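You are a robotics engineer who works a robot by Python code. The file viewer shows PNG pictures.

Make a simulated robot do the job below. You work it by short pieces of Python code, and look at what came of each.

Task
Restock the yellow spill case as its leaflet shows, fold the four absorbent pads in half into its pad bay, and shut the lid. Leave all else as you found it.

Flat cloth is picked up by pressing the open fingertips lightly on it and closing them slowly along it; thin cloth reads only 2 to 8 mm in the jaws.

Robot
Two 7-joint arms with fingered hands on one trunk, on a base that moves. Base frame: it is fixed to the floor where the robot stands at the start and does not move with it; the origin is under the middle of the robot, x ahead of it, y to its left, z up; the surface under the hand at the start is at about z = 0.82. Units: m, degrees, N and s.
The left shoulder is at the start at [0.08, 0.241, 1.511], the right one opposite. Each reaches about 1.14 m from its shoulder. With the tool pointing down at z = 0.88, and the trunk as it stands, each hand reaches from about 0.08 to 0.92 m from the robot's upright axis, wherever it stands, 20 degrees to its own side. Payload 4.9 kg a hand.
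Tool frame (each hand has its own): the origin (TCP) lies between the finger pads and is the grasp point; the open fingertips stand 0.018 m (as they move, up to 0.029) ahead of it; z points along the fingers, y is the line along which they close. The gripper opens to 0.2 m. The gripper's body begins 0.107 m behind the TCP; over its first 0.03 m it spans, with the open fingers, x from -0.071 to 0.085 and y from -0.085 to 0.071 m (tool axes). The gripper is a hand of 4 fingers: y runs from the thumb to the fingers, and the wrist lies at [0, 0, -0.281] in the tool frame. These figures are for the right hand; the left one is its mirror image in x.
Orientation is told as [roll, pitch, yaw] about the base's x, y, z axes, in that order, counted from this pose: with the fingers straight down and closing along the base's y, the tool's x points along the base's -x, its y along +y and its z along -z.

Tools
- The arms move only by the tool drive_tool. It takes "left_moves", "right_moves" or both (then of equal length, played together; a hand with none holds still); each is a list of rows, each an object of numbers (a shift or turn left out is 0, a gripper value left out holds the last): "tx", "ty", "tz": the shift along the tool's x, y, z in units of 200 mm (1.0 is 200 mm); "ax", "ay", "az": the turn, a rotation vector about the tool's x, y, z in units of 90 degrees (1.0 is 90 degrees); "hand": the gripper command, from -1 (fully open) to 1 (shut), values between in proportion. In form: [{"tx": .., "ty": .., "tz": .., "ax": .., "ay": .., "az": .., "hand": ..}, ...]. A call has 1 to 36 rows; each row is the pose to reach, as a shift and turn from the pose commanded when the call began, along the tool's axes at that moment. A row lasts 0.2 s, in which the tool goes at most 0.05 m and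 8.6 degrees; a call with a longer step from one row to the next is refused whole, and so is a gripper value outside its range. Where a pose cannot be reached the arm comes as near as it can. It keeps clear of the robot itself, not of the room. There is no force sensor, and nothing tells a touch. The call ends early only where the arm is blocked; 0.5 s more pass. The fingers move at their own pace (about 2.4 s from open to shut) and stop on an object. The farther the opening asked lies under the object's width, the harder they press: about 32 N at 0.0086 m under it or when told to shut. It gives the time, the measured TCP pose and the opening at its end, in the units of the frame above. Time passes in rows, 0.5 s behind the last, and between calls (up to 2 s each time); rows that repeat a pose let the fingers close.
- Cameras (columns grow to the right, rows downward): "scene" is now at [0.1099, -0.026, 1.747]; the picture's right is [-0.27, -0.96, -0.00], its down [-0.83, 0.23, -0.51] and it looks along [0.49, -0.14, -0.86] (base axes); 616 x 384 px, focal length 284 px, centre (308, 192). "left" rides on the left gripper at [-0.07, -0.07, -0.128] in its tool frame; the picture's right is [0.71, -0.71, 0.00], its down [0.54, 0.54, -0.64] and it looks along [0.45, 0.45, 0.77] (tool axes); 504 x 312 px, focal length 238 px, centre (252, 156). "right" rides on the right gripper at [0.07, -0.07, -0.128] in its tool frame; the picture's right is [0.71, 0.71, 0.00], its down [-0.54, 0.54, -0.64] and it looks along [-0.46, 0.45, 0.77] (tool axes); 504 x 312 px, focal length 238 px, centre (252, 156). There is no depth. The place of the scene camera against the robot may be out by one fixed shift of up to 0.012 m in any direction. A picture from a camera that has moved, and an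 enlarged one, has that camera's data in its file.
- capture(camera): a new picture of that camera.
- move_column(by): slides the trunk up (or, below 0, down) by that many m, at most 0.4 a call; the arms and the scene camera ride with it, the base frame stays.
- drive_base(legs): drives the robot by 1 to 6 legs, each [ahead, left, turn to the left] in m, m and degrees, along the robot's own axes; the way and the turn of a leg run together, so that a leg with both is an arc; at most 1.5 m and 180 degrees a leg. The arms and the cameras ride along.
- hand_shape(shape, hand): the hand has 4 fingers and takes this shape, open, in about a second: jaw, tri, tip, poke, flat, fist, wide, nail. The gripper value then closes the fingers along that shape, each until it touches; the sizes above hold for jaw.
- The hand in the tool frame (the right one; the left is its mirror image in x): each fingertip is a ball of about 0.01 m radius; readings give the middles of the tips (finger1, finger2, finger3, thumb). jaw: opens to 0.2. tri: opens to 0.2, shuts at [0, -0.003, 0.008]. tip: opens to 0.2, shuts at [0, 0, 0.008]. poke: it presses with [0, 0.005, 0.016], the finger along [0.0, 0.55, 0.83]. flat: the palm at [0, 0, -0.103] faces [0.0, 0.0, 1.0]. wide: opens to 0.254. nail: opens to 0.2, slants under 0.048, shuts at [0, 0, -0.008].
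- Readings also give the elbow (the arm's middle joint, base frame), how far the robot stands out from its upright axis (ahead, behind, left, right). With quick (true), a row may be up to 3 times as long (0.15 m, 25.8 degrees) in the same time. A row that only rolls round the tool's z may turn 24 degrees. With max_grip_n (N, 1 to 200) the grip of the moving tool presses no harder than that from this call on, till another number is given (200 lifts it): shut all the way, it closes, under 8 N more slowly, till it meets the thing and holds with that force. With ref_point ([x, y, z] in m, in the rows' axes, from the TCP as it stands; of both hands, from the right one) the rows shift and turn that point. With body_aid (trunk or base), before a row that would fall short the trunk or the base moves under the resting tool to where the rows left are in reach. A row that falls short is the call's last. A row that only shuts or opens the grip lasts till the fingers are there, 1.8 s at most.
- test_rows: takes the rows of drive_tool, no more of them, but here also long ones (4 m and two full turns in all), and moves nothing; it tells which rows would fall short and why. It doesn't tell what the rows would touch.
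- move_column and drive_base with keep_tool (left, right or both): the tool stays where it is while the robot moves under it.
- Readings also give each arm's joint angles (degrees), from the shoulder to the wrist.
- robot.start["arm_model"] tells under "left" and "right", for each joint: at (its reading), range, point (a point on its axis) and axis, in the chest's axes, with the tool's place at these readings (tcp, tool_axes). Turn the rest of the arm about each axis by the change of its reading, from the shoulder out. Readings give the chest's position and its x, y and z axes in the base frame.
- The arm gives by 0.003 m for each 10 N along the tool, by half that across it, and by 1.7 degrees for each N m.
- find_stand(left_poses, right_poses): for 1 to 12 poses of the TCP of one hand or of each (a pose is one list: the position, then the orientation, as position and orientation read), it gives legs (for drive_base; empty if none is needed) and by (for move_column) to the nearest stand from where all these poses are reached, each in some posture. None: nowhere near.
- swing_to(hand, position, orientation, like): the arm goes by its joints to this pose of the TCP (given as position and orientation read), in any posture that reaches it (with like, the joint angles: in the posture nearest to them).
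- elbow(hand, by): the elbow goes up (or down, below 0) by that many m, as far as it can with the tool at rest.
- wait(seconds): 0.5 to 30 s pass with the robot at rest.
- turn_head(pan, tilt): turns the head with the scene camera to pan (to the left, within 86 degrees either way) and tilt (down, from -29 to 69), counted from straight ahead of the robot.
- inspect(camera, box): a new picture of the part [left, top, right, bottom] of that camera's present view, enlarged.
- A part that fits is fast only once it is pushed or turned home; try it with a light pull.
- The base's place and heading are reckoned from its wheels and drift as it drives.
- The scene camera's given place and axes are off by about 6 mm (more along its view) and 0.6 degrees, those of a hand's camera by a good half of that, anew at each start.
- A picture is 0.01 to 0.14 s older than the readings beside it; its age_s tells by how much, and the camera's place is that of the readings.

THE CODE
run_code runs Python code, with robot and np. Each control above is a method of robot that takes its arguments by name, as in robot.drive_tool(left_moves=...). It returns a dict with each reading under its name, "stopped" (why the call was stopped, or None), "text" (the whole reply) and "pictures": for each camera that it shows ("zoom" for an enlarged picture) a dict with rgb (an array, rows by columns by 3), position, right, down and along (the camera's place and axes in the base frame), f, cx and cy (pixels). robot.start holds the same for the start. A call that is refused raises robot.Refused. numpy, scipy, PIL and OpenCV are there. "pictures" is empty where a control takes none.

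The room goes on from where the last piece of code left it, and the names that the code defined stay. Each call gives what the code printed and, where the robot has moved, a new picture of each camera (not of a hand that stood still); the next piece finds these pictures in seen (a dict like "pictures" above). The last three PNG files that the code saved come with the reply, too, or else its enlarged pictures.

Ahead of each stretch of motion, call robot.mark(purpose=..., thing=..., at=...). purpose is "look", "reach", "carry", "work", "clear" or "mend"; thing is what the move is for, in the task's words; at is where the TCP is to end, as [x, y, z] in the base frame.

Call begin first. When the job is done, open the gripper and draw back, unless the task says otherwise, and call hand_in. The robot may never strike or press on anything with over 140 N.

Request:
begin()

```text
The code runs in /workdir/runs/start0.
clock: 0.0
left_position: [0.5809, 0.0817, 1.2153]
left_orientation: [0.1, 0.1, 0.0]
left_opening: 0.2002
left_shape: jaw
left_fingertips: [[-0.1102, 0.0001, 0.0083], [0.0007, 0.1092, 0.0082], [0.1095, 0.0002, 0.0078], [0.0003, -0.1093, 0.0084]]
left_joint angles: [-69.1, 64.8, 73.0, 117.0, -73.2, -115.4, 49.8]
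left_elbow: [0.2605, -0.1289, 1.3329]
right_position: [0.4556, -0.3737, 1.2216]
right_orientation: [0.1, 0.1, 0.1]
right_opening: 0.2
right_shape: jaw
right_fingertips: [[0.1095, -0.0003, 0.0081], [-0.0005, 0.109, 0.0079], [-0.1089, -0.0004, 0.0074], [0.0007, -0.11, 0.0076]]
right_joint angles: [-99.1, -66.5, 101.2, 137.3, 81.0, -114.4, -38.0]
right_elbow: [0.1859, -0.6451, 1.3384]
trunk travel left (down, up): [-0.529, 0.311]
robot x, y, heading: [0.002, 0.0034, -0.1]
stands out: [0.702, 0.3, 0.339, 0.739]
chest position: [0.004, -0.0044, 1.5107]
chest axes: [[1.0, 0.0, -0.0033], [0.0, 1.0, 0.0029], [0.0033, -0.0029, 1.0]]
head pan, tilt: [-15.8, 59.0]
at 0 s; pictures: scene, right, left
```

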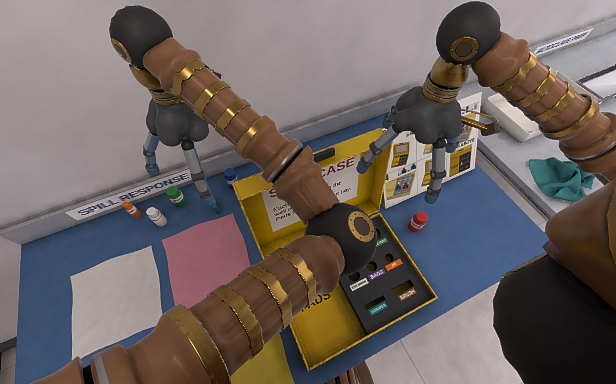

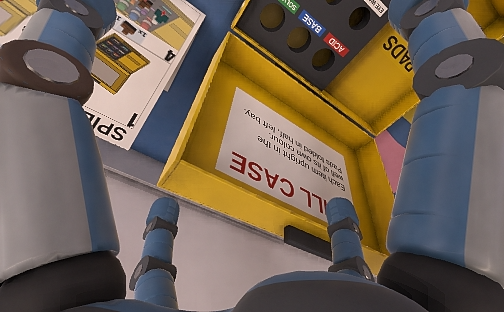

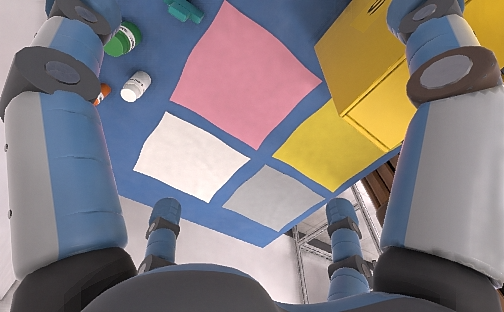

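```python
import json
print({k:v for k,v in robot.start.items() if k not in ('pictures','text')})
for k,p in robot.start['pictures'].items(): print(k,{a:b for a,b in p.items() if a!='rgb'})
r=robot.inspect(camera='scene',box=[375,85,495,215])
r=robot.inspect(camera='scene',box=[325,205,455,345])
r=robot.inspect(camera='scene',box=[100,150,260,250])
```

```text
{'stopped': None, 'clock': 0.0, 'left_position': [0.5809, 0.0817, 1.2153], 'left_orientation': [0.1, 0.1, 0.0], 'left_opening': 0.2002, 'left_shape': 'jaw', 'left_fingertips': [[-0.1102, 0.0001, 0.0083], [0.0007, 0.1092, 0.0082], [0.1095, 0.0002, 0.0078], [0.0003, -0.1093, 0.0084]], 'left_joint angles': [-69.1, 64.8, 73.0, 117.0, -73.2, -115.4, 49.8], 'left_elbow': [0.2605, -0.1289, 1.3329], 'right_position': [0.4556, -0.3737, 1.2216], 'right_orientation': [0.1, 0.1, 0.1], 'right_opening': 0.2, 'right_shape': 'jaw', 'right_fingertips': [[0.1095, -0.0003, 0.0081], [-0.0005, 0.109, 0.0079], [-0.1089, -0.0004, 0.0074], [0.0007, -0.11, 0.0076]], 'right_joint angles': [-99.1, -66.5, 101.2, 137.3, 81.0, -114.4, -38.0], 'right_elbow': [0.1859, -0.6451, 1.3384], 'trunk travel left (down, up)': [-0.529, 0.311], 'robot x, y, heading': [0.002, 0.0034, -0.1], 'stands out': [0.702, 0.3, 0.339, 0.739], 'chest position': [0.004, -0.0044, 1.5107], 'chest axes': [[1.0, 0.0, -0.0033], [0.0, 1.0, 0.0029], [0.0033, -0.0029, 1.0]], 'head pan, tilt': [-15.8, 59.0], 'arm_model': {'left': {'at': [-69.15, 64.83, 73.02, 116.99, -73.16, -115.36, 49.8], 'range': [[-107.0, 107.0], [-66.0, 124.0], [-147.0, 147.0], [2.0, 147.0], [-164.0, 164.0], [-115.0, 115.0], [-172.0, 172.0]], 'point': [[0.0746, 0.2456, 0.11], [0.075, 0.2453, -0.0003], [0.1184, 0.1317, -0.0569], [0.2585, -0.1241, -0.1779], [0.3789, -0.0739, -0.1317], [0.5721, 0.0903, -0.0113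], [0.5725, 0.09, -0.0813]], 'axis': [[-0.0033, 0.0029, 1.0], [-0.9345, -0.356, -0.0021], [-0.3236, 0.847, 0.4218], [-0.131, -0.4816, 0.8666], [-0.6882, -0.585, -0.4291], [0.645, -0.7641, 0.0071], [-0.0054, 0.0048, 1.0]], 'slides': [False, False, False, False, False, False, False], 'tcp': [0.5736, 0.089, -0.292], 'tool_axes': [[-1.0, 0.0004, -0.0054], [0.0004, 1.0, -0.0048], [0.0054, -0.0048, -1.0]]}, 'right': {'at': [-99.05, -66.5, 101.16, 137.26, 80.96, -114.42, -37.99], 'range': [[-107.0, 107.0], [-66.0, 124.0], [-147.0, 147.0], [2.0, 147.0], [-164.0, 164.0], [-115.0, 115.0], [-172.0, 172.0]], 'point': [[0.0746, -0.2363, 0.1114], [0.075, -0.2366, 0.0011], [0.0945, -0.3582, -0.052], [0.1807, -0.6388, -0.1684], [0.2883, -0.5669, -0.1194], [0.4451, -0.3649, -0.0035], [0.4455, -0.3653, -0.0735]], 'axis': [[0.0033, -0.0029, -1.0], [0.9875, 0.1574, 0.0028], [0.1456, -0.9068, -0.3956], [-0.1325, -0.4142, 0.9005], [0.5584, 0.7194, 0.413], [0.7879, -0.6158, 0.0073], [0.0055, -0.0048, -1.0]], 'slides': [False, False, False, False, False, False, False], 'tcp': [0.4466, -0.3663, -0.2842], 'tool_axes': [[-1.0, 0.0004, -0.0055], [0.0004, 1.0, -0.0048], [0.0055, -0.0048, -1.0]]}}}
scene {'position': array([ 0.1099, -0.026 ,  1.747 ]), 'right': array([-0.2721, -0.9623, -0.0019]), 'down': array([-0.8266,  0.2347, -0.5116]), 'along': array([ 0.4927, -0.1376, -0.8592]), 'f': 284.0, 'cx': 308.0, 'cy': 192.0, 'age_s': 0.097}
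right {'position': array([ 0.3851, -0.4439,  1.3508]), 'right': array([-0.7065,  0.7077,  0.0009]), 'down': array([0.5429, 0.5411, 0.6423]), 'along': array([ 0.4541,  0.4542, -0.7665]), 'f': 238.1, 'cx': 252.0, 'cy': 156.0, 'age_s': 0.116}
left {'position': array([0.6519, 0.0112, 1.3443]), 'right': array([-7.076e-01, -7.066e-01, -6.000e-04]), 'down': array([-0.541 ,  0.5413,  0.6437]), 'along': array([-0.4545,  0.4558, -0.7653]), 'f': 238.1, 'cx': 252.0, 'cy': 156.0, 'age_s': 0.102}
at 0 s; pictures: 002_zoom.png, 003_zoom.png, 004_zoom.png
```

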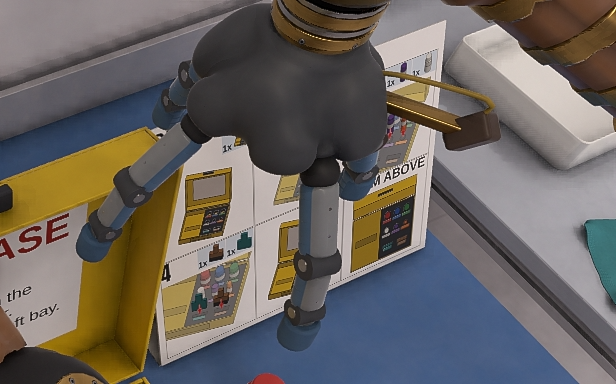

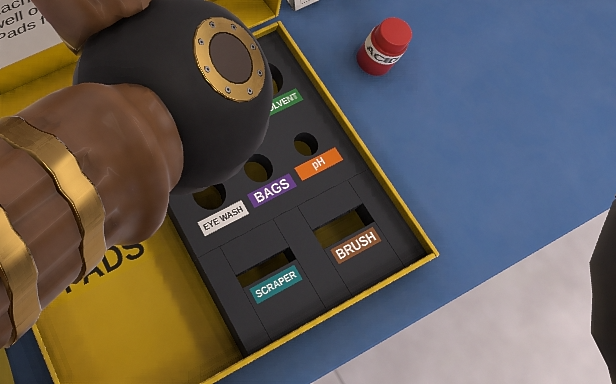

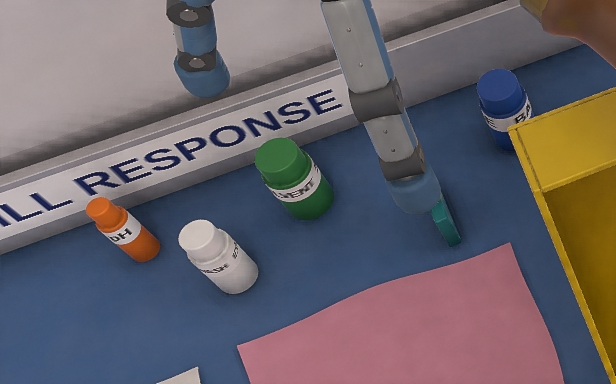

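```python
import os
print(os.getcwd(), os.listdir('.'))
r=robot.inspect(camera='right',box=[70,0,220,160])
r=robot.inspect(camera='right',box=[200,0,420,260])
r=robot.inspect(camera='left',box=[80,0,260,130])
print(r['text'])
```

```text
/workdir/runs/start0 ['now.json', '.link', '.new', '.mark', '.shown', 'printed.txt', 'pics']
2.40 times; it has an f, cx and cy of its own
at 0 s; pictures: 005_zoom.png, 006_zoom.png, 007_zoom.png
```

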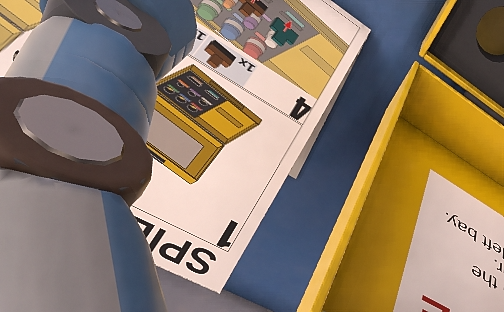

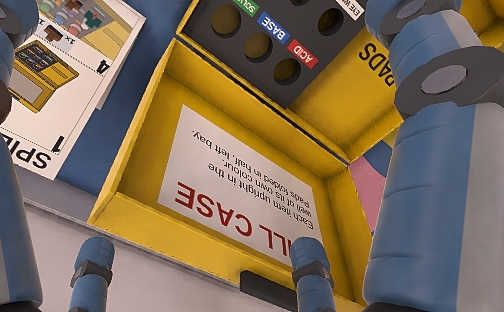

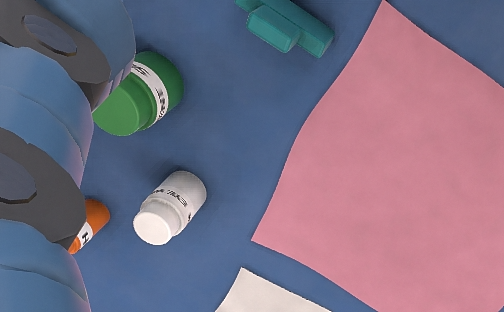

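```python
from scipy.spatial.transform import Rotation as Rot, Slerp
from scipy.optimize import least_squares
from PIL import Image, ImageDraw
import cv2
np.set_printoptions(precision=4,suppress=True,linewidth=160)
R0=np.diag([-1.,1,-1])
def o2R(o): return Rot.from_euler('xyz',o,degrees=True).as_matrix()@R0
def R2o(R): return Rot.from_matrix(R@R0.T).as_euler('xyz',degrees=True)
def ray(p,u,v):
    d=np.array(p['along'])+np.array(p['right'])*(u-p['cx'])/p['f']+np.array(p['down'])*(v-p['cy'])/p['f']
    return np.array(p['position']),d/np.linalg.norm(d)
def onz(p,u,v,z):
    o,d=ray(p,u,v); return o+d*(z-o[2])/d[2]
def proj(p,X):
    X=np.array(X,float)-p['position']; z=X@p['along']
    return np.stack([p['cx']+p['f']*(X@p['right'])/z,p['cy']+p['f']*(X@p['down'])/z],-1)
def tri(obs):
    A=np.zeros((3,3));b=np.zeros(3);rs=[]
    for p,u,v in obs:
        o,d=ray(p,u,v);M=np.eye(3)-np.outer(d,d);A+=M;b+=M@o;rs.append((o,M))
    X=np.linalg.solve(A,b); return X,[round(float(np.linalg.norm(M@(X-o))),4) for o,M in rs]
AM=robot.start['arm_model']
def fk(h,q,full=False):
    m=AM[h];R=np.eye(3);t=np.zeros(3);pts=[]
    for i in range(7):
        a=np.array(m['axis'][i]);a=a/np.linalg.norm(a);p=np.array(m['point'][i])
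        pts.append(R@p+t)
        Ri=Rot.from_rotvec(a*np.radians(q[i]-m['at'][i])).as_matrix()
        t=t+R@(p-Ri@p);R=R@Ri
    P=R@np.array(m['tcp'])+t;RR=R@np.array(m['tool_axes']).T
    return (P,RR,np.array(pts)) if full else (P,RR)
S=robot.start
def chest(S): return np.array(S['chest position']),np.array(S['chest axes']).T
def ik(h,P,R,q0,w=0.002):
    c,C=chest(S);Pl=C.T@(np.array(P)-c);Rl=C.T@R
    rg=np.array(AM[h]['range']);q0=np.clip(np.array(q0,float),rg[:,0]+1,rg[:,1]-1)
    def f(q):
        p,r=fk(h,q);return np.r_[(p-Pl)*10,Rot.from_matrix(r@Rl.T).as_rotvec()*2,w*np.radians(q-q0)]
    s=least_squares(f,q0,bounds=(rg[:,0],rg[:,1]));p,r,pts=fk(h,s.x,True)
    return s.x,np.linalg.norm(s.fun[:6]),C@pts[3]+c
for h in ('left','right'):
    p,r=fk(h,S[h+'_joint angles']);c,C=chest(S);print(C@p+c,R2o(C@r))
sc0=S['pictures']['scene'];l0=S['pictures']['left'];r0=S['pictures']['right']
for n,uv in dict(tableFL=(20,245),pinkBL=(162,240),pinkBR=(233,213),whiteBL=(70,276),whiteBR=(151,246),caseFR=(437,298),caseFL=(308,370),acid=(416,226),leafL=(386,208),leafR=(476,168),orange=(136,215),eye=(160,222),green=(180,202),blue=(233,183)).items(): print(n,onz(sc0,*uv,0.82))
print(tri([(sc0,162,240),(l0,170,100)]),tri([(sc0,233,213),(l0,225,0)]),tri([(sc0,151,246),(l0,165,111)]),tri([(sc0,70,276),(l0,132,169)]))
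for h,P,o,q0 in [('left',[0.45,0.42,1.15],[0,0,0],[20,20,-60,110,70,-90,0]),('left',[0.45,0.42,1.15],[0,0,0],[60,-30,-80,110,-70,-90,0]),('left',[0.45,0.42,1.15],[0,0,0],S['left_joint angles']),('right',[0.35,-0.6,1.15],[0,0,0],S['right_joint angles'])]:
    print(h,ik(h,P,o2R(o),q0))
```

```text
[0.5765 0.086  1.217 ] [-0.0739 -0.0775  0.0443]
[ 0.4497 -0.3693  1.2242] [-0.0702 -0.1625  0.0737]
tableFL [0.7077 0.8322 0.82  ]
pinkBL [0.5935 0.3633 0.82  ]
pinkBR [0.6304 0.1124 0.82  ]
whiteBL [0.5475 0.6523 0.82  ]
whiteBR [0.5814 0.3999 0.82  ]
caseFR [ 0.1633 -0.4556  0.82  ]
caseFL [ 0.09   -0.0185  0.82  ]
acid [ 0.402  -0.5045  0.82  ]
leafL [ 0.4974 -0.4315  0.82  ]
leafR [ 0.5655 -0.8504  0.82  ]
orange [0.7185 0.4524 0.82  ]
eye [0.6659 0.369  0.82  ]
green [0.73  0.296 0.82 ]
blue [0.7599 0.094  0.82  ]
(array([0.6036, 0.366 , 0.7917]), [0.0089, 0.0089]) (array([0.6428, 0.1054, 0.7963]), [0.0104, 0.0104]) (array([0.5948, 0.4075, 0.7841]), [0.0086, 0.0086]) (array([0.5571, 0.6673, 0.786 ]), [0.0089, 0.0089])
left (array([ 107.    ,  -25.2689,  -81.3231,  146.3585,  -36.2074, -115.    ,   35.4116]), np.float64(0.8640714864325467), array([0.1722, 0.0757, 1.1038]))
left (array([ 107.    ,  -25.2691,  -81.3236,  146.3584,  -36.2085, -115.    ,   35.4114]), np.float64(0.8640714868712136), array([0.1722, 0.0757, 1.1038]))
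left (array([ -38.1511,   57.0808,   85.1811,  133.0503,  -67.3516, -114.9996,    1.6004]), np.float64(3.0941748314277625e-06), array([0.4011, 0.0404, 1.2707]))
right (array([ -65.7537,  -66.    ,   92.1302,  127.3029,   71.6447, -105.871 ,  -79.9755]), np.float64(2.583645026572654e-06), array([-0.0513, -0.631 ,  1.3303]))
at 0 s; pictures: none, as the robot has not moved
```

```python
qo=[-70,-60,95,125,75,-105,-60]
for h,P,o in [('left',[0.45,0.55,1.12],[0,0,0]),('left',[0.5,0.62,1.12],[0,0,30]),('left',[0.55,0.65,1.12],[0,0,0]),('left',[0.55,0.65,1.12],[0,0,-45]),('left',[0.66,0.37,0.9],[0,0,0]),('left',[0.3,-0.3,0.95],[0,0,0]),('left',[0.3,-0.3,0.95],[0,0,-60]),('right',[0.25,-0.68,1.12],[0,0,0]),('right',[0.3,-0.3,0.95],[0,0,0])]:
    print(h,P,o,ik(h,P,o2R(o),qo))
print(robot.start['text'][:200])
import inspect as _i
print([m for m in dir(robot) if not m.startswith('_')])
```

```text
left [0.45, 0.55, 1.12] [0, 0, 0] (array([ -81.9523,  -52.699 ,   99.1874,  121.1853,   60.0393, -114.999 ,  103.2294]), np.float64(8.115317758358847e-06), array([0.0691, 0.6028, 1.2452]))
left [0.5, 0.62, 1.12] [0, 0, 30] (array([ -89.2525,  -66.    ,   85.42  ,  123.3788,   50.402 , -105.9906, -172.    ]), np.float64(1.678959245515942), array([0.1149, 0.6486, 1.326 ]))
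left [0.55, 0.65, 1.12] [0, 0, 0] (array([ -98.1771,  -51.9747,  116.5613,   96.7763,   51.0203, -114.9998,   86.6701]), np.float64(6.174223002263065e-06), array([0.1674, 0.5956, 1.25  ]))
left [0.55, 0.65, 1.12] [0, 0, -45] (array([ -96.7138,  -54.5105,  112.9916,   96.7814,   54.2826, -112.6137,   43.6647]), np.float64(4.331862568604248e-06), array([0.1605, 0.6074, 1.2645]))
left [0.66, 0.37, 0.9] [0, 0, 0] (array([ -29.7644,   30.8567,   62.4782,   87.1226,  -27.6194, -101.1686,   55.2268]), np.float64(9.699590786508447e-06), array([0.3105, 0.1508, 1.1368]))
left [0.3, -0.3, 0.95] [0, 0, 0] (array([-106.9996,   28.1034,   54.1177,   93.9126,  -23.8996, -109.6171,  137.8842]), np.float64(1.0014449253737709e-05), array([0.0433, 0.0092, 1.1278]))
left [0.3, -0.3, 0.95] [0, 0, -60] (array([-105.804 ,   27.3627,   52.1197,   93.91  ,  -22.708 , -110.0109,   78.8619]), np.float64(8.33768225767619e-06), array([0.0484, 0.0125, 1.1254]))
right [0.25, -0.68, 1.12] [0, 0, 0] (array([ -50.8061,  -65.9998,   89.1367,  123.034 ,   69.1209, -102.1315,  -98.2184]), np.float64(1.945266061775693e-06), array([-0.1469, -0.5836,  1.3284]))
right [0.3, -0.3, 0.95] [0, 0, 0] (array([-71.0481, -54.7043,  43.8119, 141.7181,  34.5617, -95.0871, -44.4558]), np.float64(4.526355467153198e-06), array([-0.0068, -0.5791,  1.228 ]))
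clock: 0.0
left_position: [0.5809, 0.0817, 1.2153]
left_orientation: [0.1, 0.1, 0.0]
left_opening: 0.2002
left_shape: jaw
left_fingertips: [[-0.1102, 0.0001, 0.0083], [0.0007, 0.1092, 0.0082], [0.1095
['Refused', 'start']
at 0 s; pictures: none, as the robot has not moved
```

```python
def upd(r):
    global S
    S={**S,**{k:v for k,v in r.items() if k not in('pictures','text')}}
    if r.get('stopped'): print('STOPPED:',r['stopped'])
    return r
CMD={}
def pose(h): return np.array(S[h+'_position']),o2R(S[h+'_orientation'])
def show(h=None):
    for hh in ([h] if h else ['left','right']):
        print(hh,S[hh+'_position'],S[hh+'_orientation'],'open',S[hh+'_opening'],S[hh+'_shape'],'q',S[hh+'_joint angles'],'elbow',S[hh+'_elbow'])
def mkrow(P0,Rr0,P,R,g=None):
    t=Rr0.T@(np.array(P)-P0)/0.2;a=Rot.from_matrix(Rr0.T@R).as_rotvec()/(np.pi/2)
    d=dict(tx=float(t[0]),ty=float(t[1]),tz=float(t[2]),ax=float(a[0]),ay=float(a[1]),az=float(a[2]))
    if g is not None:d['hand']=float(np.clip(g,-1,1))
    return d
def seg(P0,Ra,P1,Rb,step=0.04,ang=7.5,n=None,ease=True):
    P0=np.array(P0,float);P1=np.array(P1,float)
    rv=Rot.from_matrix(Ra.T@Rb).as_rotvec()
    k=max(np.linalg.norm(P1-P0)/step,np.degrees(np.linalg.norm(rv))/ang)
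    n=n or max(1,int(np.ceil(k*(1.2 if ease else 1))))
    out=[]
    for i in range(1,n+1):
        s=i/n
        if ease: s=s-0.2*np.sin(2*np.pi*s)/(2*np.pi)
        out.append((P0+(P1-P0)*s,Ra@Rot.from_rotvec(rv*s).as_matrix()))
    return out
robot.mark(purpose='look',thing='leaflet',at=[0.27,-0.66,1.14])
P0,Ra=pose('right')
rows=[mkrow(P0,Ra,P,R) for P,R in seg(P0,Ra,[0.27,-0.66,1.14],o2R([0,0,0]))]
r=upd(robot.drive_tool(right_moves=rows));show('right')
robot.mark(purpose='look',thing='spill case and its items',at=[0.45,0.6,1.12])
q,e,el=ik('left',[0.45,0.6,1.12],o2R([0,0,-90]),[-82,-58,99,121,60,-110,10]);print(q,e,el)
try:
    r=upd(robot.swing_to(hand='left',position=[0.45,0.6,1.12],orientation=[0,0,-90],like=[float(x) for x in q]));print(r['text'])
except robot.Refused as e: print('refused',e)
```

```text
right [0.2678, -0.6582, 1.1411] [0.1, 0.1, 0.1] open 0.2 jaw q [-53.0, -62.8, 93.3, 126.7, 69.1, -108.3, -94.6] elbow [-0.126, -0.5864, 1.311]
[ -80.3899  -57.0209   98.665   115.5968   62.2938 -110.5207    8.3254] 2.447099733322119e-07 [0.0554 0.6208 1.2742]
refused it found no way there; nothing moved
at 3 s; pictures: scene, right
```

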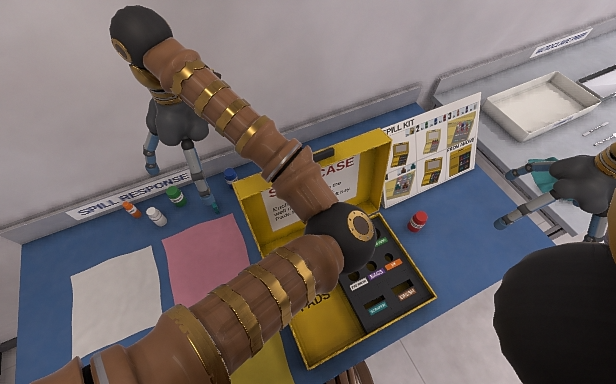

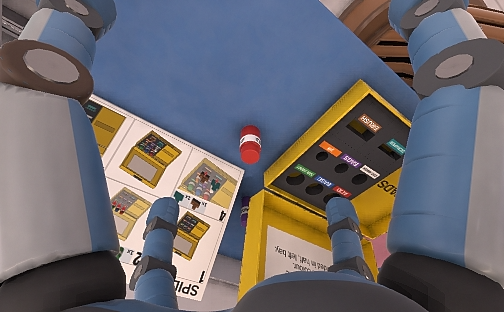

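```python
sc1=seen['scene'];r1=seen['right']
def zoom(cam,box,name=None,scale=2):
    p=robot.inspect(camera=cam,box=[int(b) for b in box])['pictures']['zoom']
    if name:
        im=Image.fromarray(p['rgb']);im=im.resize((int(im.width*scale),int(im.height*scale)),Image.BICUBIC);im.save(name+'.png')
    return p
z=zoom('scene',[380,90,485,155],'a');z=zoom('scene',[380,140,485,210],'b');z=zoom('right',[190,110,310,250],'c')
```

```text
at 3 s; pictures: a.png, b.png, c.png
```

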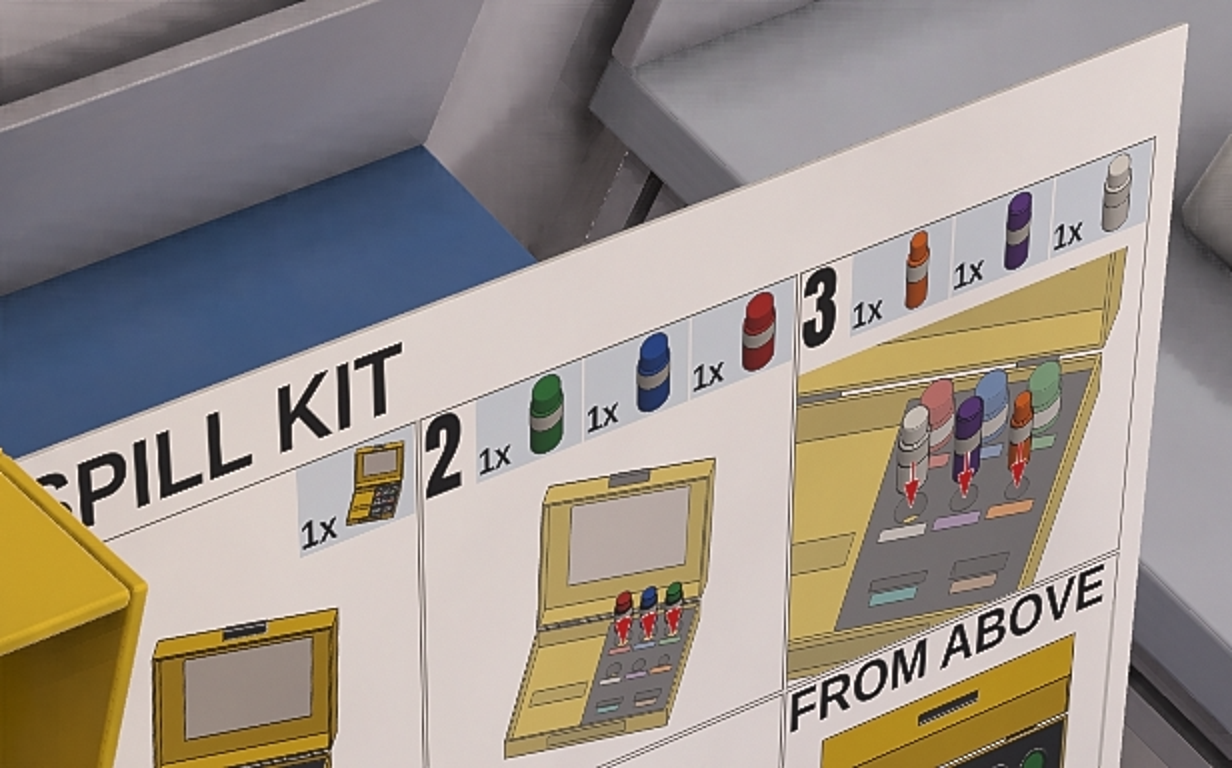

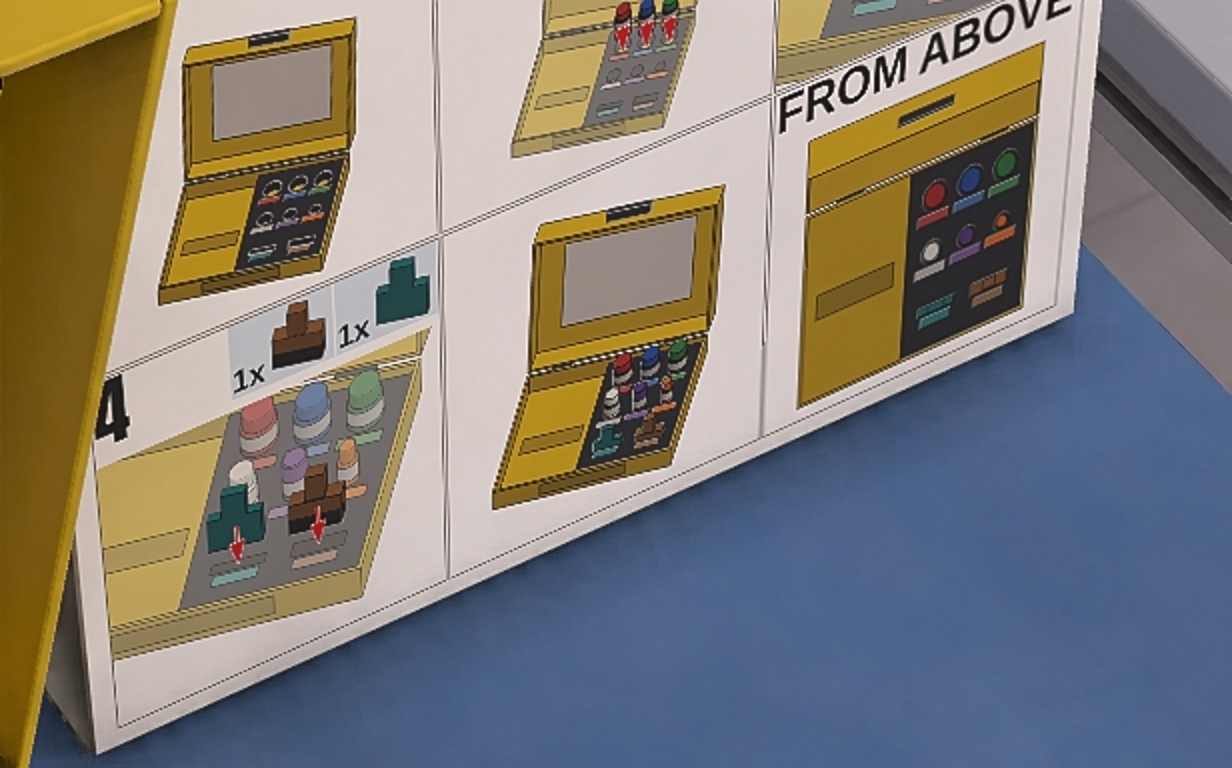

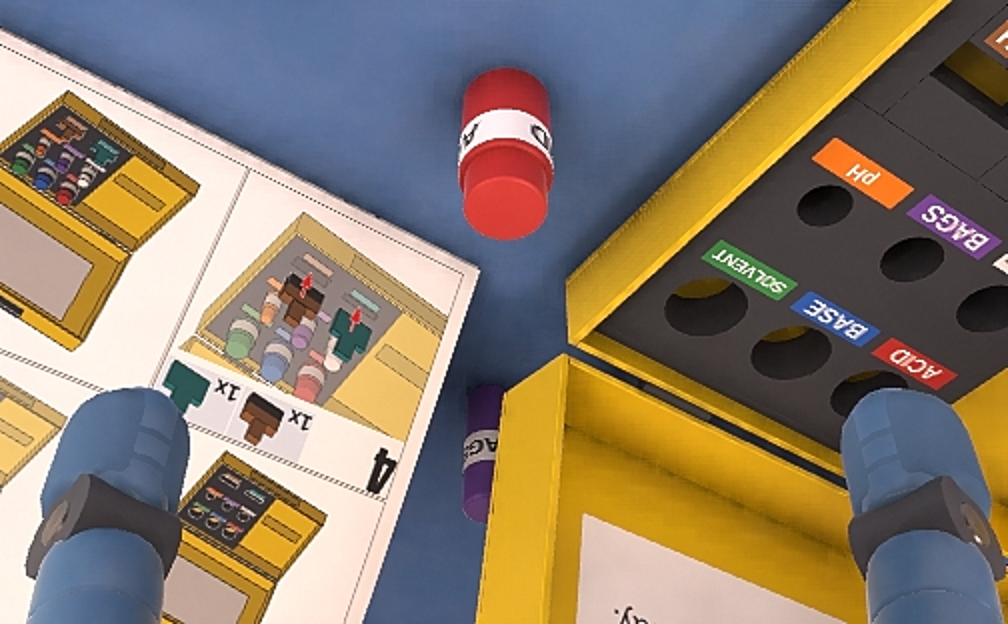

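```python
def swivel(h,P,R,q0,dirs=(1,-1),n=40):
    c,C=chest(S);Pl=C.T@(np.array(P)-c);Rl=C.T@R;rg=np.array(AM[h]['range'])
    def res(q):
        p,r=fk(h,q);return np.r_[(p-Pl)*10,Rot.from_matrix(r@Rl.T).as_rotvec()*2]
    def J(q): return np.array([(res(q+np.eye(7)[i]*1e-3)-res(q))/1e-3 for i in range(7)]).T
    q=np.array(q0,float)
    for _ in range(40):
        d=-np.linalg.pinv(J(q))@res(q);q=q+d*min(1,15/np.abs(d).max())
    out=[]
    for sg in dirs:
        qq=q.copy();prev=None;o=[]
        for k in range(n):
            v=np.linalg.svd(J(qq))[2][-1]
            if prev is None: v=v*np.sign(v[1])*sg
            elif v@prev<0: v=-v
            prev=v;qq=qq+v*20
            for _ in range(3): qq=qq-np.linalg.pinv(J(qq))@res(qq)
            m=min((qq-rg[:,0]).min(),(rg[:,1]-qq).min())
            o.append((qq.round(0),round(m),(C@fk(h,qq,True)[2][3]+c).round(2)))
            if m<-25:break
        out.append(o)
    return out
for P in ([0.62,0.35,1.05],[0.72,0.30,0.92],[0.45,0.55,1.0]):
    print(P)
    for o in swivel('left',P,o2R([0,0,0]),S['left_joint angles'],dirs=(-1,),n=14):
        for x in o: print('  ',*x)
# joint-linear paths
qa=np.array(S['left_joint angles']);c,C=chest(S)
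for P,yaw in (([0.45,0.6,1.12],-90),([0.6,0.45,1.1],0),([0.7,0.35,1.1],0),([0.7,0.35,1.05],60)):
    q,e,el=ik('left',P,o2R([0,0,yaw]),[-90,-58,110,100,60,-110,70+yaw]);print(P,yaw,q.round(),round(e,4),el)
    print(np.array([C@fk('left',qa+(q-qa)*s)[0]+c for s in np.linspace(0,1,5)]).round(2).tolist())
```

```text
[0.62, 0.35, 1.05]
   [ -40.   45.   75.  106.  -47. -112.   39.] 3 [0.35 0.06 1.2 ]
   [ -36.   37.   65.  106.  -38. -118.   46.] -3 [0.33 0.11 1.16]
   [ -29.   30.   53.  106.  -29. -123.   54.] -8 [0.31 0.15 1.14]
   [ -20.   26.   40.  106.  -20. -125.   61.] -10 [0.3  0.19 1.12]
   [ -10.   23.   27.  106.  -13. -127.   68.] -12 [0.29 0.22 1.12]
   [   1.   22.   13.  106.   -6. -128.   73.] -13 [0.28 0.25 1.11]
   [  12.   21.   -1.  106.    1. -128.   79.] -13 [0.27 0.28 1.11]
   [  24.   22.  -15.  106.    7. -127.   85.] -12 [0.27 0.31 1.11]
   [  35.   24.  -29.  106.   14. -127.   91.] -12 [0.26 0.35 1.12]
   [  45.   27.  -43.  106.   22. -125.   97.] -10 [0.26 0.38 1.13]
   [  53.   31.  -55.  106.   30. -122.  105.] -7 [0.26 0.42 1.14]
   [  60.   38.  -67.  106.   40. -117.  112.] -2 [0.26 0.47 1.17]
   [  64.   47.  -77.  106.   49. -110.  120.] 5 [0.26 0.52 1.21]
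   [  66.   57.  -87.  106.   58. -102.  126.] 13 [0.27 0.56 1.27]
[0.72, 0.3, 0.92]
   [-35.  44.  72.  79. -42. -94.  56.] 21 [0.36 0.09 1.2 ]
   [-31.  37.  59.  79. -32. -99.  62.] 16 [0.35 0.12 1.17]
   [ -24.   32.   45.   79.  -23. -102.   68.] 13 [0.33 0.16 1.15]
   [ -15.   29.   31.   79.  -15. -104.   74.] 11 [0.32 0.2  1.14]
   [  -6.   27.   16.   79.   -8. -105.   79.] 10 [0.32 0.23 1.13]
   [   4.   26.    1.   79.   -1. -106.   84.] 9 [0.31 0.26 1.13]
   [  15.   27.  -14.   79.    6. -105.   89.] 10 [0.31 0.29 1.13]
   [  24.   29.  -28.   79.   14. -104.   95.] 11 [0.31 0.32 1.14]
   [  33.   32.  -43.   79.   22. -103.  100.] 12 [0.31 0.36 1.15]
   [  40.   37.  -57.   79.   30. -100.  106.] 15 [0.32 0.4  1.17]
   [ 45.  43. -70.  79.  40. -95. 113.] 20 [0.33 0.44 1.19]
   [ 48.  51. -82.  79.  50. -89. 119.] 26 [0.34 0.47 1.23]
   [ 48.  59. -94.  79.  60. -81. 124.] 34 [0.36 0.5  1.28]
   [  47.   68. -104.   79.   70.  -73.  128.] 42 [0.39 0.51 1.34]
[0.45, 0.55, 1.0]
   [ -23.   33.   83.  114.  -37. -114.   15.] 1 [0.32 0.18 1.14]
   [ -19.   25.   73.  114.  -27. -119.   24.] -4 [0.28 0.21 1.11]
   [ -12.   18.   61.  114.  -19. -122.   32.] -7 [0.24 0.24 1.09]
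   [  -2.   14.   47.  114.  -13. -124.   38.] -9 [0.22 0.27 1.09]
   [  10.   12.   33.  114.   -8. -124.   43.] -9 [0.2  0.29 1.08]
   [  23.   11.   19.  114.   -4. -125.   46.] -10 [0.19 0.3  1.08]
   [  36.   10.    4.  114.   -1. -125.   49.] -10 [0.17 0.31 1.08]
   [  49.   10.  -10.  114.    2. -125.   52.] -10 [0.16 0.33 1.08]
   [  62.   11.  -25.  114.    6. -124.   56.] -9 [0.15 0.34 1.08]
   [  74.   13.  -39.  114.   10. -124.   60.] -9 [0.14 0.36 1.08]
   [  86.   16.  -53.  114.   15. -123.   65.] -8 [0.12 0.38 1.09]
   [  95.   21.  -66.  114.   22. -121.   72.] -6 [0.1  0.42 1.1 ]
   [ 101.   28.  -77.  114.   31. -117.   80.] -2 [0.08 0.46 1.12]
   [ 103.   37.  -86.  114.   41. -111.   89.] 4 [0.05 0.52 1.16]
[0.45, 0.6, 1.12] -90 [ -81.  -52.  103.  116.   58. -115.    6.] 0.0 [0.065  0.6021 1.2461]
[[0.58, 0.09, 1.22], [0.56, 0.15, 1.03], [0.51, 0.31, 0.93], [0.47, 0.48, 0.97], [0.45, 0.6, 1.12]]
[0.6, 0.45, 1.1] 0 [-107.  -55.  102.  107.   58. -110.  115.] 0.0 [0.2254 0.5836 1.2627]
[[0.58, 0.09, 1.22], [0.55, 0.1, 1.02], [0.52, 0.22, 0.9], [0.54, 0.37, 0.93], [0.6, 0.45, 1.1]]
[0.7, 0.35, 1.1] 0 [-107.  -65.   90.  110.   65.  -82.  125.] 0.715 [0.236  0.615  1.3212]
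[[0.58, 0.09, 1.22], [0.59, 0.11, 1.03], [0.59, 0.2, 0.92], [0.61, 0.32, 0.94], [0.66, 0.37, 1.1]]
[0.7, 0.35, 1.05] 60 [-107.  -50.   96.  106.   53.  -89.  172.] 0.7182 [0.2185 0.5582 1.2275]
[[0.58, 0.09, 1.22], [0.58, 0.09, 1.03], [0.57, 0.18, 0.91], [0.6, 0.3, 0.91], [0.67, 0.37, 1.04]]
at 3 s; pictures: none, as the robot has not moved
```

```python
P=[0.67,0.38,1.10]
q,e,el=ik('left',P,o2R([0,0,135]),[60,60,-90,106,60,-100,-99]);print(q,e,el)
qa=np.array(S['left_joint angles']);c,C=chest(S)
print(np.array([C@fk('left',qa+(q-qa)*s)[0]+c for s in np.linspace(0,1,7)]).round(2).tolist())
robot.mark(purpose='reach',thing='green solvent jar',at=P)
try:
    r=upd(robot.swing_to(hand='left',position=P,orientation=[0,0,135],like=[float(x) for x in q]));print(r['text'])
except robot.Refused as e: print('refused',e)
```

```text
[  61.2314   64.0865  -82.5614   98.9318   65.188  -100.5947 -101.3382] 5.571812573582629e-07 [0.3088 0.5755 1.3221]
[[0.58, 0.09, 1.22], [0.75, 0.15, 1.41], [0.82, 0.18, 1.58], [0.84, 0.17, 1.64], [0.87, 0.18, 1.54], [0.83, 0.26, 1.32], [0.67, 0.38, 1.1]]
clock: 12.5
left_position: [0.6717, 0.3793, 1.0987]
left_orientation: [0.0, 0.3, 135.1]
left_opening: 0.1997
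left_shape: jaw
left_fingertips: [[-0.1102, 0.0001, 0.0083], [0.0007, 0.1092, 0.0082], [0.1095, 0.0002, 0.0078], [0.0003, -0.1093, 0.0084]]
left_joint angles: [62.0, 64.3, -82.8, 100.1, 65.6, -100.3, -100.8]
left_elbow: [0.3057, 0.5814, 1.3228]
right_position: [0.2667, -0.6588, 1.1415]
right_orientation: [0.1, 0.1, 0.1]
right_opening: 0.2
right_shape: jaw
right_fingertips: [[0.1095, -0.0003, 0.0081], [-0.0005, 0.109, 0.0079], [-0.1089, -0.0004, 0.0074], [0.0007, -0.11, 0.0076]]
right_joint angles: [-53.0, -62.8, 93.3, 126.2, 69.2, -108.2, -95.0]
right_elbow: [-0.1281, -0.5854, 1.3096]
trunk travel left (down, up): [-0.529, 0.311]
robot x, y, heading: [0.002, 0.0034, -0.1]
stands out: [0.763, 0.3, 0.671, 0.779]
chest position: [0.0028, -0.0014, 1.5107]
chest axes: [[1.0, 0.0, -0.0023], [0.0, 1.0, 0.0006], [0.0023, -0.0006, 1.0]]
head pan, tilt: [-15.8, 59.0]
at 12 s; pictures: scene, left
```

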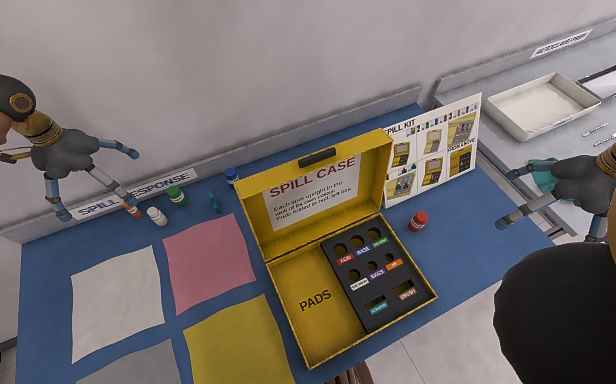

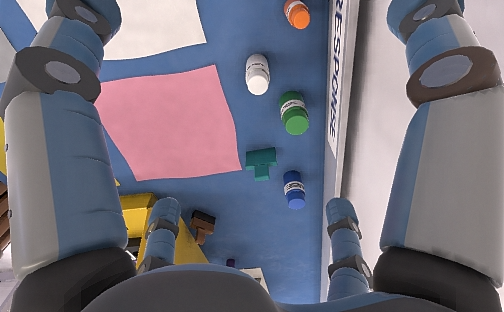

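```python
sc2=seen['scene'];l2=seen['left']
Z={}
Z['s_wells']=zoom('scene',[305,205,450,345],'a',2);Z['s_case']=zoom('scene',[220,115,450,380],'b',2);Z['l_back']=zoom('left',[100,170,320,290],'c',2)
for k in Z: print(k,Z[k]['rgb'].shape,Z[k]['f'],Z[k]['cx'],Z[k]['cy'])
```

```text
s_wells (384, 616, 3) 778.9 117.4 -35.7
s_case (384, 616, 3) 411.5 268.9 111.6
l_back (312, 504, 3) 545.5 348.2 -13.5
at 12 s; pictures: a.png, b.png, c.png
```

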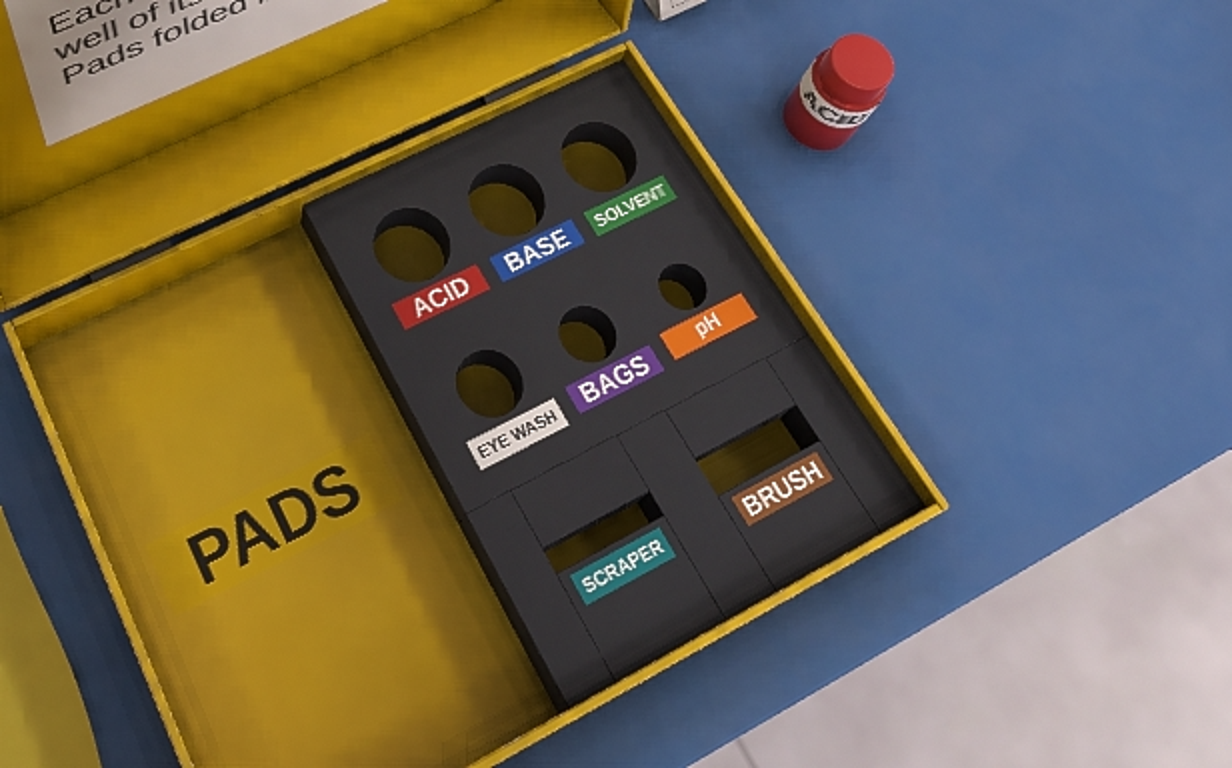

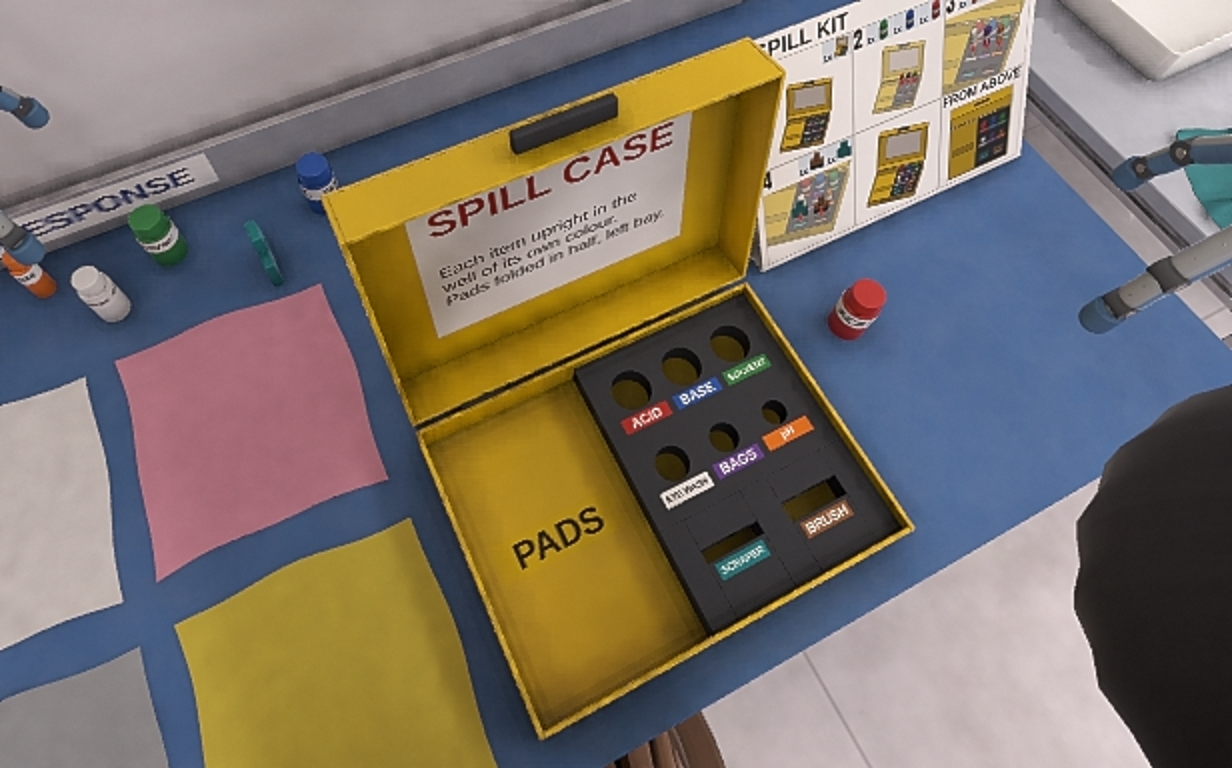

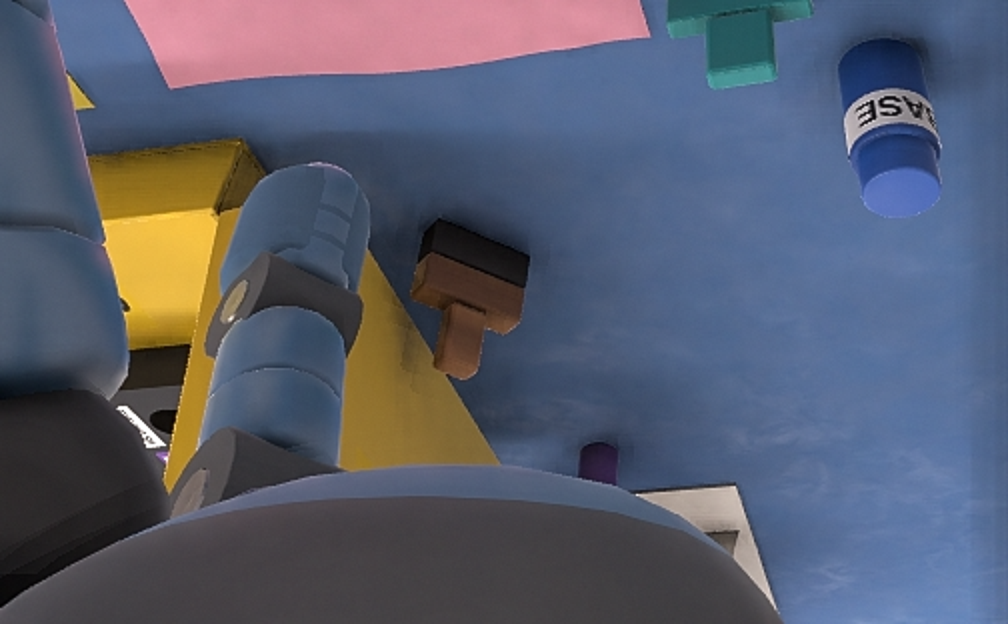

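```python
import time
SZ={'scene':(616,384),'left':(504,312),'right':(504,312)}
HI={}
def hires(cam,name,k=4,box=None):
    W,H=SZ[cam];w,h=W//k,H//k
    big=np.zeros((H*k,W*k,3),np.uint8);p0=None
    for j in range(k):
        for i in range(k):
            if box is not None and (i*w>=box[2] or (i+1)*w<=box[0] or j*h>=box[3] or (j+1)*h<=box[1]): continue
            p=robot.inspect(camera=cam,box=[i*w,j*h,(i+1)*w,(j+1)*h])['pictures']['zoom']
            big[j*H:(j+1)*H,i*W:(i+1)*W]=p['rgb']
            if p0 is None: p0=dict(p);p0['cx']=p['cx']+i*W;p0['cy']=p['cy']+j*H
    p0['rgb']=big;p0['cam']=cam;p0['S']=dict(S);HI[name]=p0
    return p0
def crop(p,box,name,scale=None,grid=50,pts=None,lines=None):
    x0,y0,x1,y1=[int(b) for b in box];im=Image.fromarray(p['rgb']).crop((x0,y0,x1,y1))
    scale=scale or min(1200/(x1-x0),900/(y1-y0))
    im=im.resize((int((x1-x0)*scale),int((y1-y0)*scale)),Image.BICUBIC);d=ImageDraw.Draw(im)
    if grid:
        for x in range(-(-x0//grid)*grid,x1,grid):
            d.line([((x-x0)*scale,0),((x-x0)*scale,8)],fill=(0,255,255));d.text(((x-x0)*scale+2,8),str(x),fill=(0,255,255))
        for y in range(-(-y0//grid)*grid,y1,grid):
            d.line([(0,(y-y0)*scale),(8,(y-y0)*scale)],fill=(0,255,255));d.text((10,(y-y0)*scale-5),str(y),fill=(0,255,255))
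    for q in (pts if pts is not None else []):
        x,y=(q[0]-x0)*scale,(q[1]-y0)*scale;d.line([(x-5,y),(x+5,y)],fill=(255,0,255));d.line([(x,y-5),(x,y+5)],fill=(255,0,255))
    for L in (lines or []):
        d.line([((q[0]-x0)*scale,(q[1]-y0)*scale) for q in L],fill=(0,255,0))
    im.save(name+'.png');print(name,'origin',x0,y0,'scale',round(scale,4))
t=time.time()
for cam,n in (('scene','s2'),('left','l2'),('right','r2')):
    p=hires(cam,n);print(n,{a:b for a,b in p.items() if a not in('rgb','S')})
print(time.time()-t)
crop(HI['s2'],[0,500,1232,1536],'a',1,100);crop(HI['l2'],[300,0,1400,1150],'b',1,100);crop(HI['r2'],[600,200,1750,1200],'c',1,100)
print(os.listdir('pics'))
```

```text
s2 {'position': array([ 0.1082, -0.0219,  1.7472]), 'right': array([-0.272 , -0.9623,  0.0001]), 'down': array([-0.826 ,  0.2335, -0.513 ]), 'along': array([ 0.4936, -0.1396, -0.8584]), 'f': 1135.9, 'cx': 1232.0, 'cy': 768.0, 'age_s': 0.083, 'cam': 'scene'}
l2 {'position': array([0.6692, 0.4803, 1.2276]), 'right': array([1.    , 0.0004, 0.0032]), 'down': array([-0.0018, -0.7633,  0.6461]), 'along': array([ 0.0026, -0.6461, -0.7633]), 'f': 952.4, 'cx': 1008.0, 'cy': 624.0, 'age_s': 0.088, 'cam': 'left'}
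r2 {'position': array([ 0.1967, -0.7289,  1.2711]), 'right': array([-0.7059,  0.7083,  0.0019]), 'down': array([0.5437, 0.5402, 0.6423]), 'along': array([ 0.4539,  0.4545, -0.7665]), 'f': 952.4, 'cx': 1008.0, 'cy': 624.0, 'age_s': 0.102, 'cam': 'right'}
16.266069412231445
a origin 0 500 scale 1
b origin 300 0 scale 1
c origin 600 200 scale 1
['011_zoom.png', '001_scene.png', '050_zoom.json', '021_zoom.png', '015_scene.json', '001_right.png', '066_zoom.json', '007_zoom.json', '015_right.json', '031_zoom.json', '024_zoom.json', '064_zoom.json', '012_zoom.json', '054_zoom.json', '004_zoom.png', '013_zoom.json', '057_zoom.png', '052_zoom.json', '033_zoom.png', '022_zoom.json', '000_scene.png', '010_right.json', '044_zoom.png', '003_zoom.json', '017_zoom.json', '041_zoom.json', '005_zoom.png', '010_scene.png', '023_zoom.png', '036_zoom.json', '000_left.json', '065_zoom.json', '001_right.json', '015_right.png', '000_left.png', '022_zoom.png', '052_zoom.png', '040_zoom.json', '010_left.json', '043_zoom.json', '002_zoom.json', '062_zoom.png', '060_zoom.json', '018_zoom.png', '050_zoom.png', '000_scene.json', '015_left.png', '048_zoom.json', '051_zoom.json', '012_zoom.png', '061_zoom.png', '055_zoom.json', '045_zoom.png', '011_zoom.json', '007_zoom.png', '038_zoom.json', '051_zoom.png', '062_zoom.json', '065_zoom.png', '039_zoom.json', '040_zoom.png', '029_zoom.png', '034_zoom.json', '030_zoom.json', '047_zoom.json', '063_zoom.json', '027_zoom.json', '036_zoom.png', '037_zoom.png', '044_zoom.json', '064_zoom.png', '056_zoom.png', '025_zoom.json', '000_right.png', '033_zoom.json', '046_zoom.json', '060_zoom.png', '026_zoom.json', '035_zoom.png', '027_zoom.png', '015_scene.png', '020_zoom.png', '016_zoom.json', '057_zoom.json', '001_left.png', '058_zoom.json', '055_zoom.png', '042_zoom.png',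 '059_zoom.png', '035_zoom.json', '032_zoom.json', '049_zoom.json', '047_zoom.png', '037_zoom.json', '016_zoom.png', '063_zoom.png', '010_left.png', '043_zoom.png', '001_left.json', '045_zoom.json', '053_zoom.png', '032_zoom.png', '048_zoom.png', '042_zoom.json', '041_zoom.png', '015_left.json', '059_zoom.json', '023_zoom.json', '018_zoom.json', '029_zoom.json', '046_zoom.png', '030_zoom.png', '020_zoom.json', '049_zoom.png', '006_zoom.json', '038_zoom.png', '039_zoom.png', '006_zoom.png', '004_zoom.json', '010_scene.json', '021_zoom.json', '058_zoom.png', '061_zoom.json', '019_zoom.json', '024_zoom.png', '013_zoom.png', '056_zoom.json', '066_zoom.png', '025_zoom.png', '003_zoom.png', '028_zoom.png', '017_zoom.png', '053_zoom.json', '034_zoom.png', '002_zoom.png', '028_zoom.json', '054_zoom.png', '019_zoom.png', '026_zoom.png', '005_zoom.json', '010_right.png', '001_scene.json', '000_right.json', '031_zoom.png']
at 12 s; pictures: a.png, b.png, c.png
```

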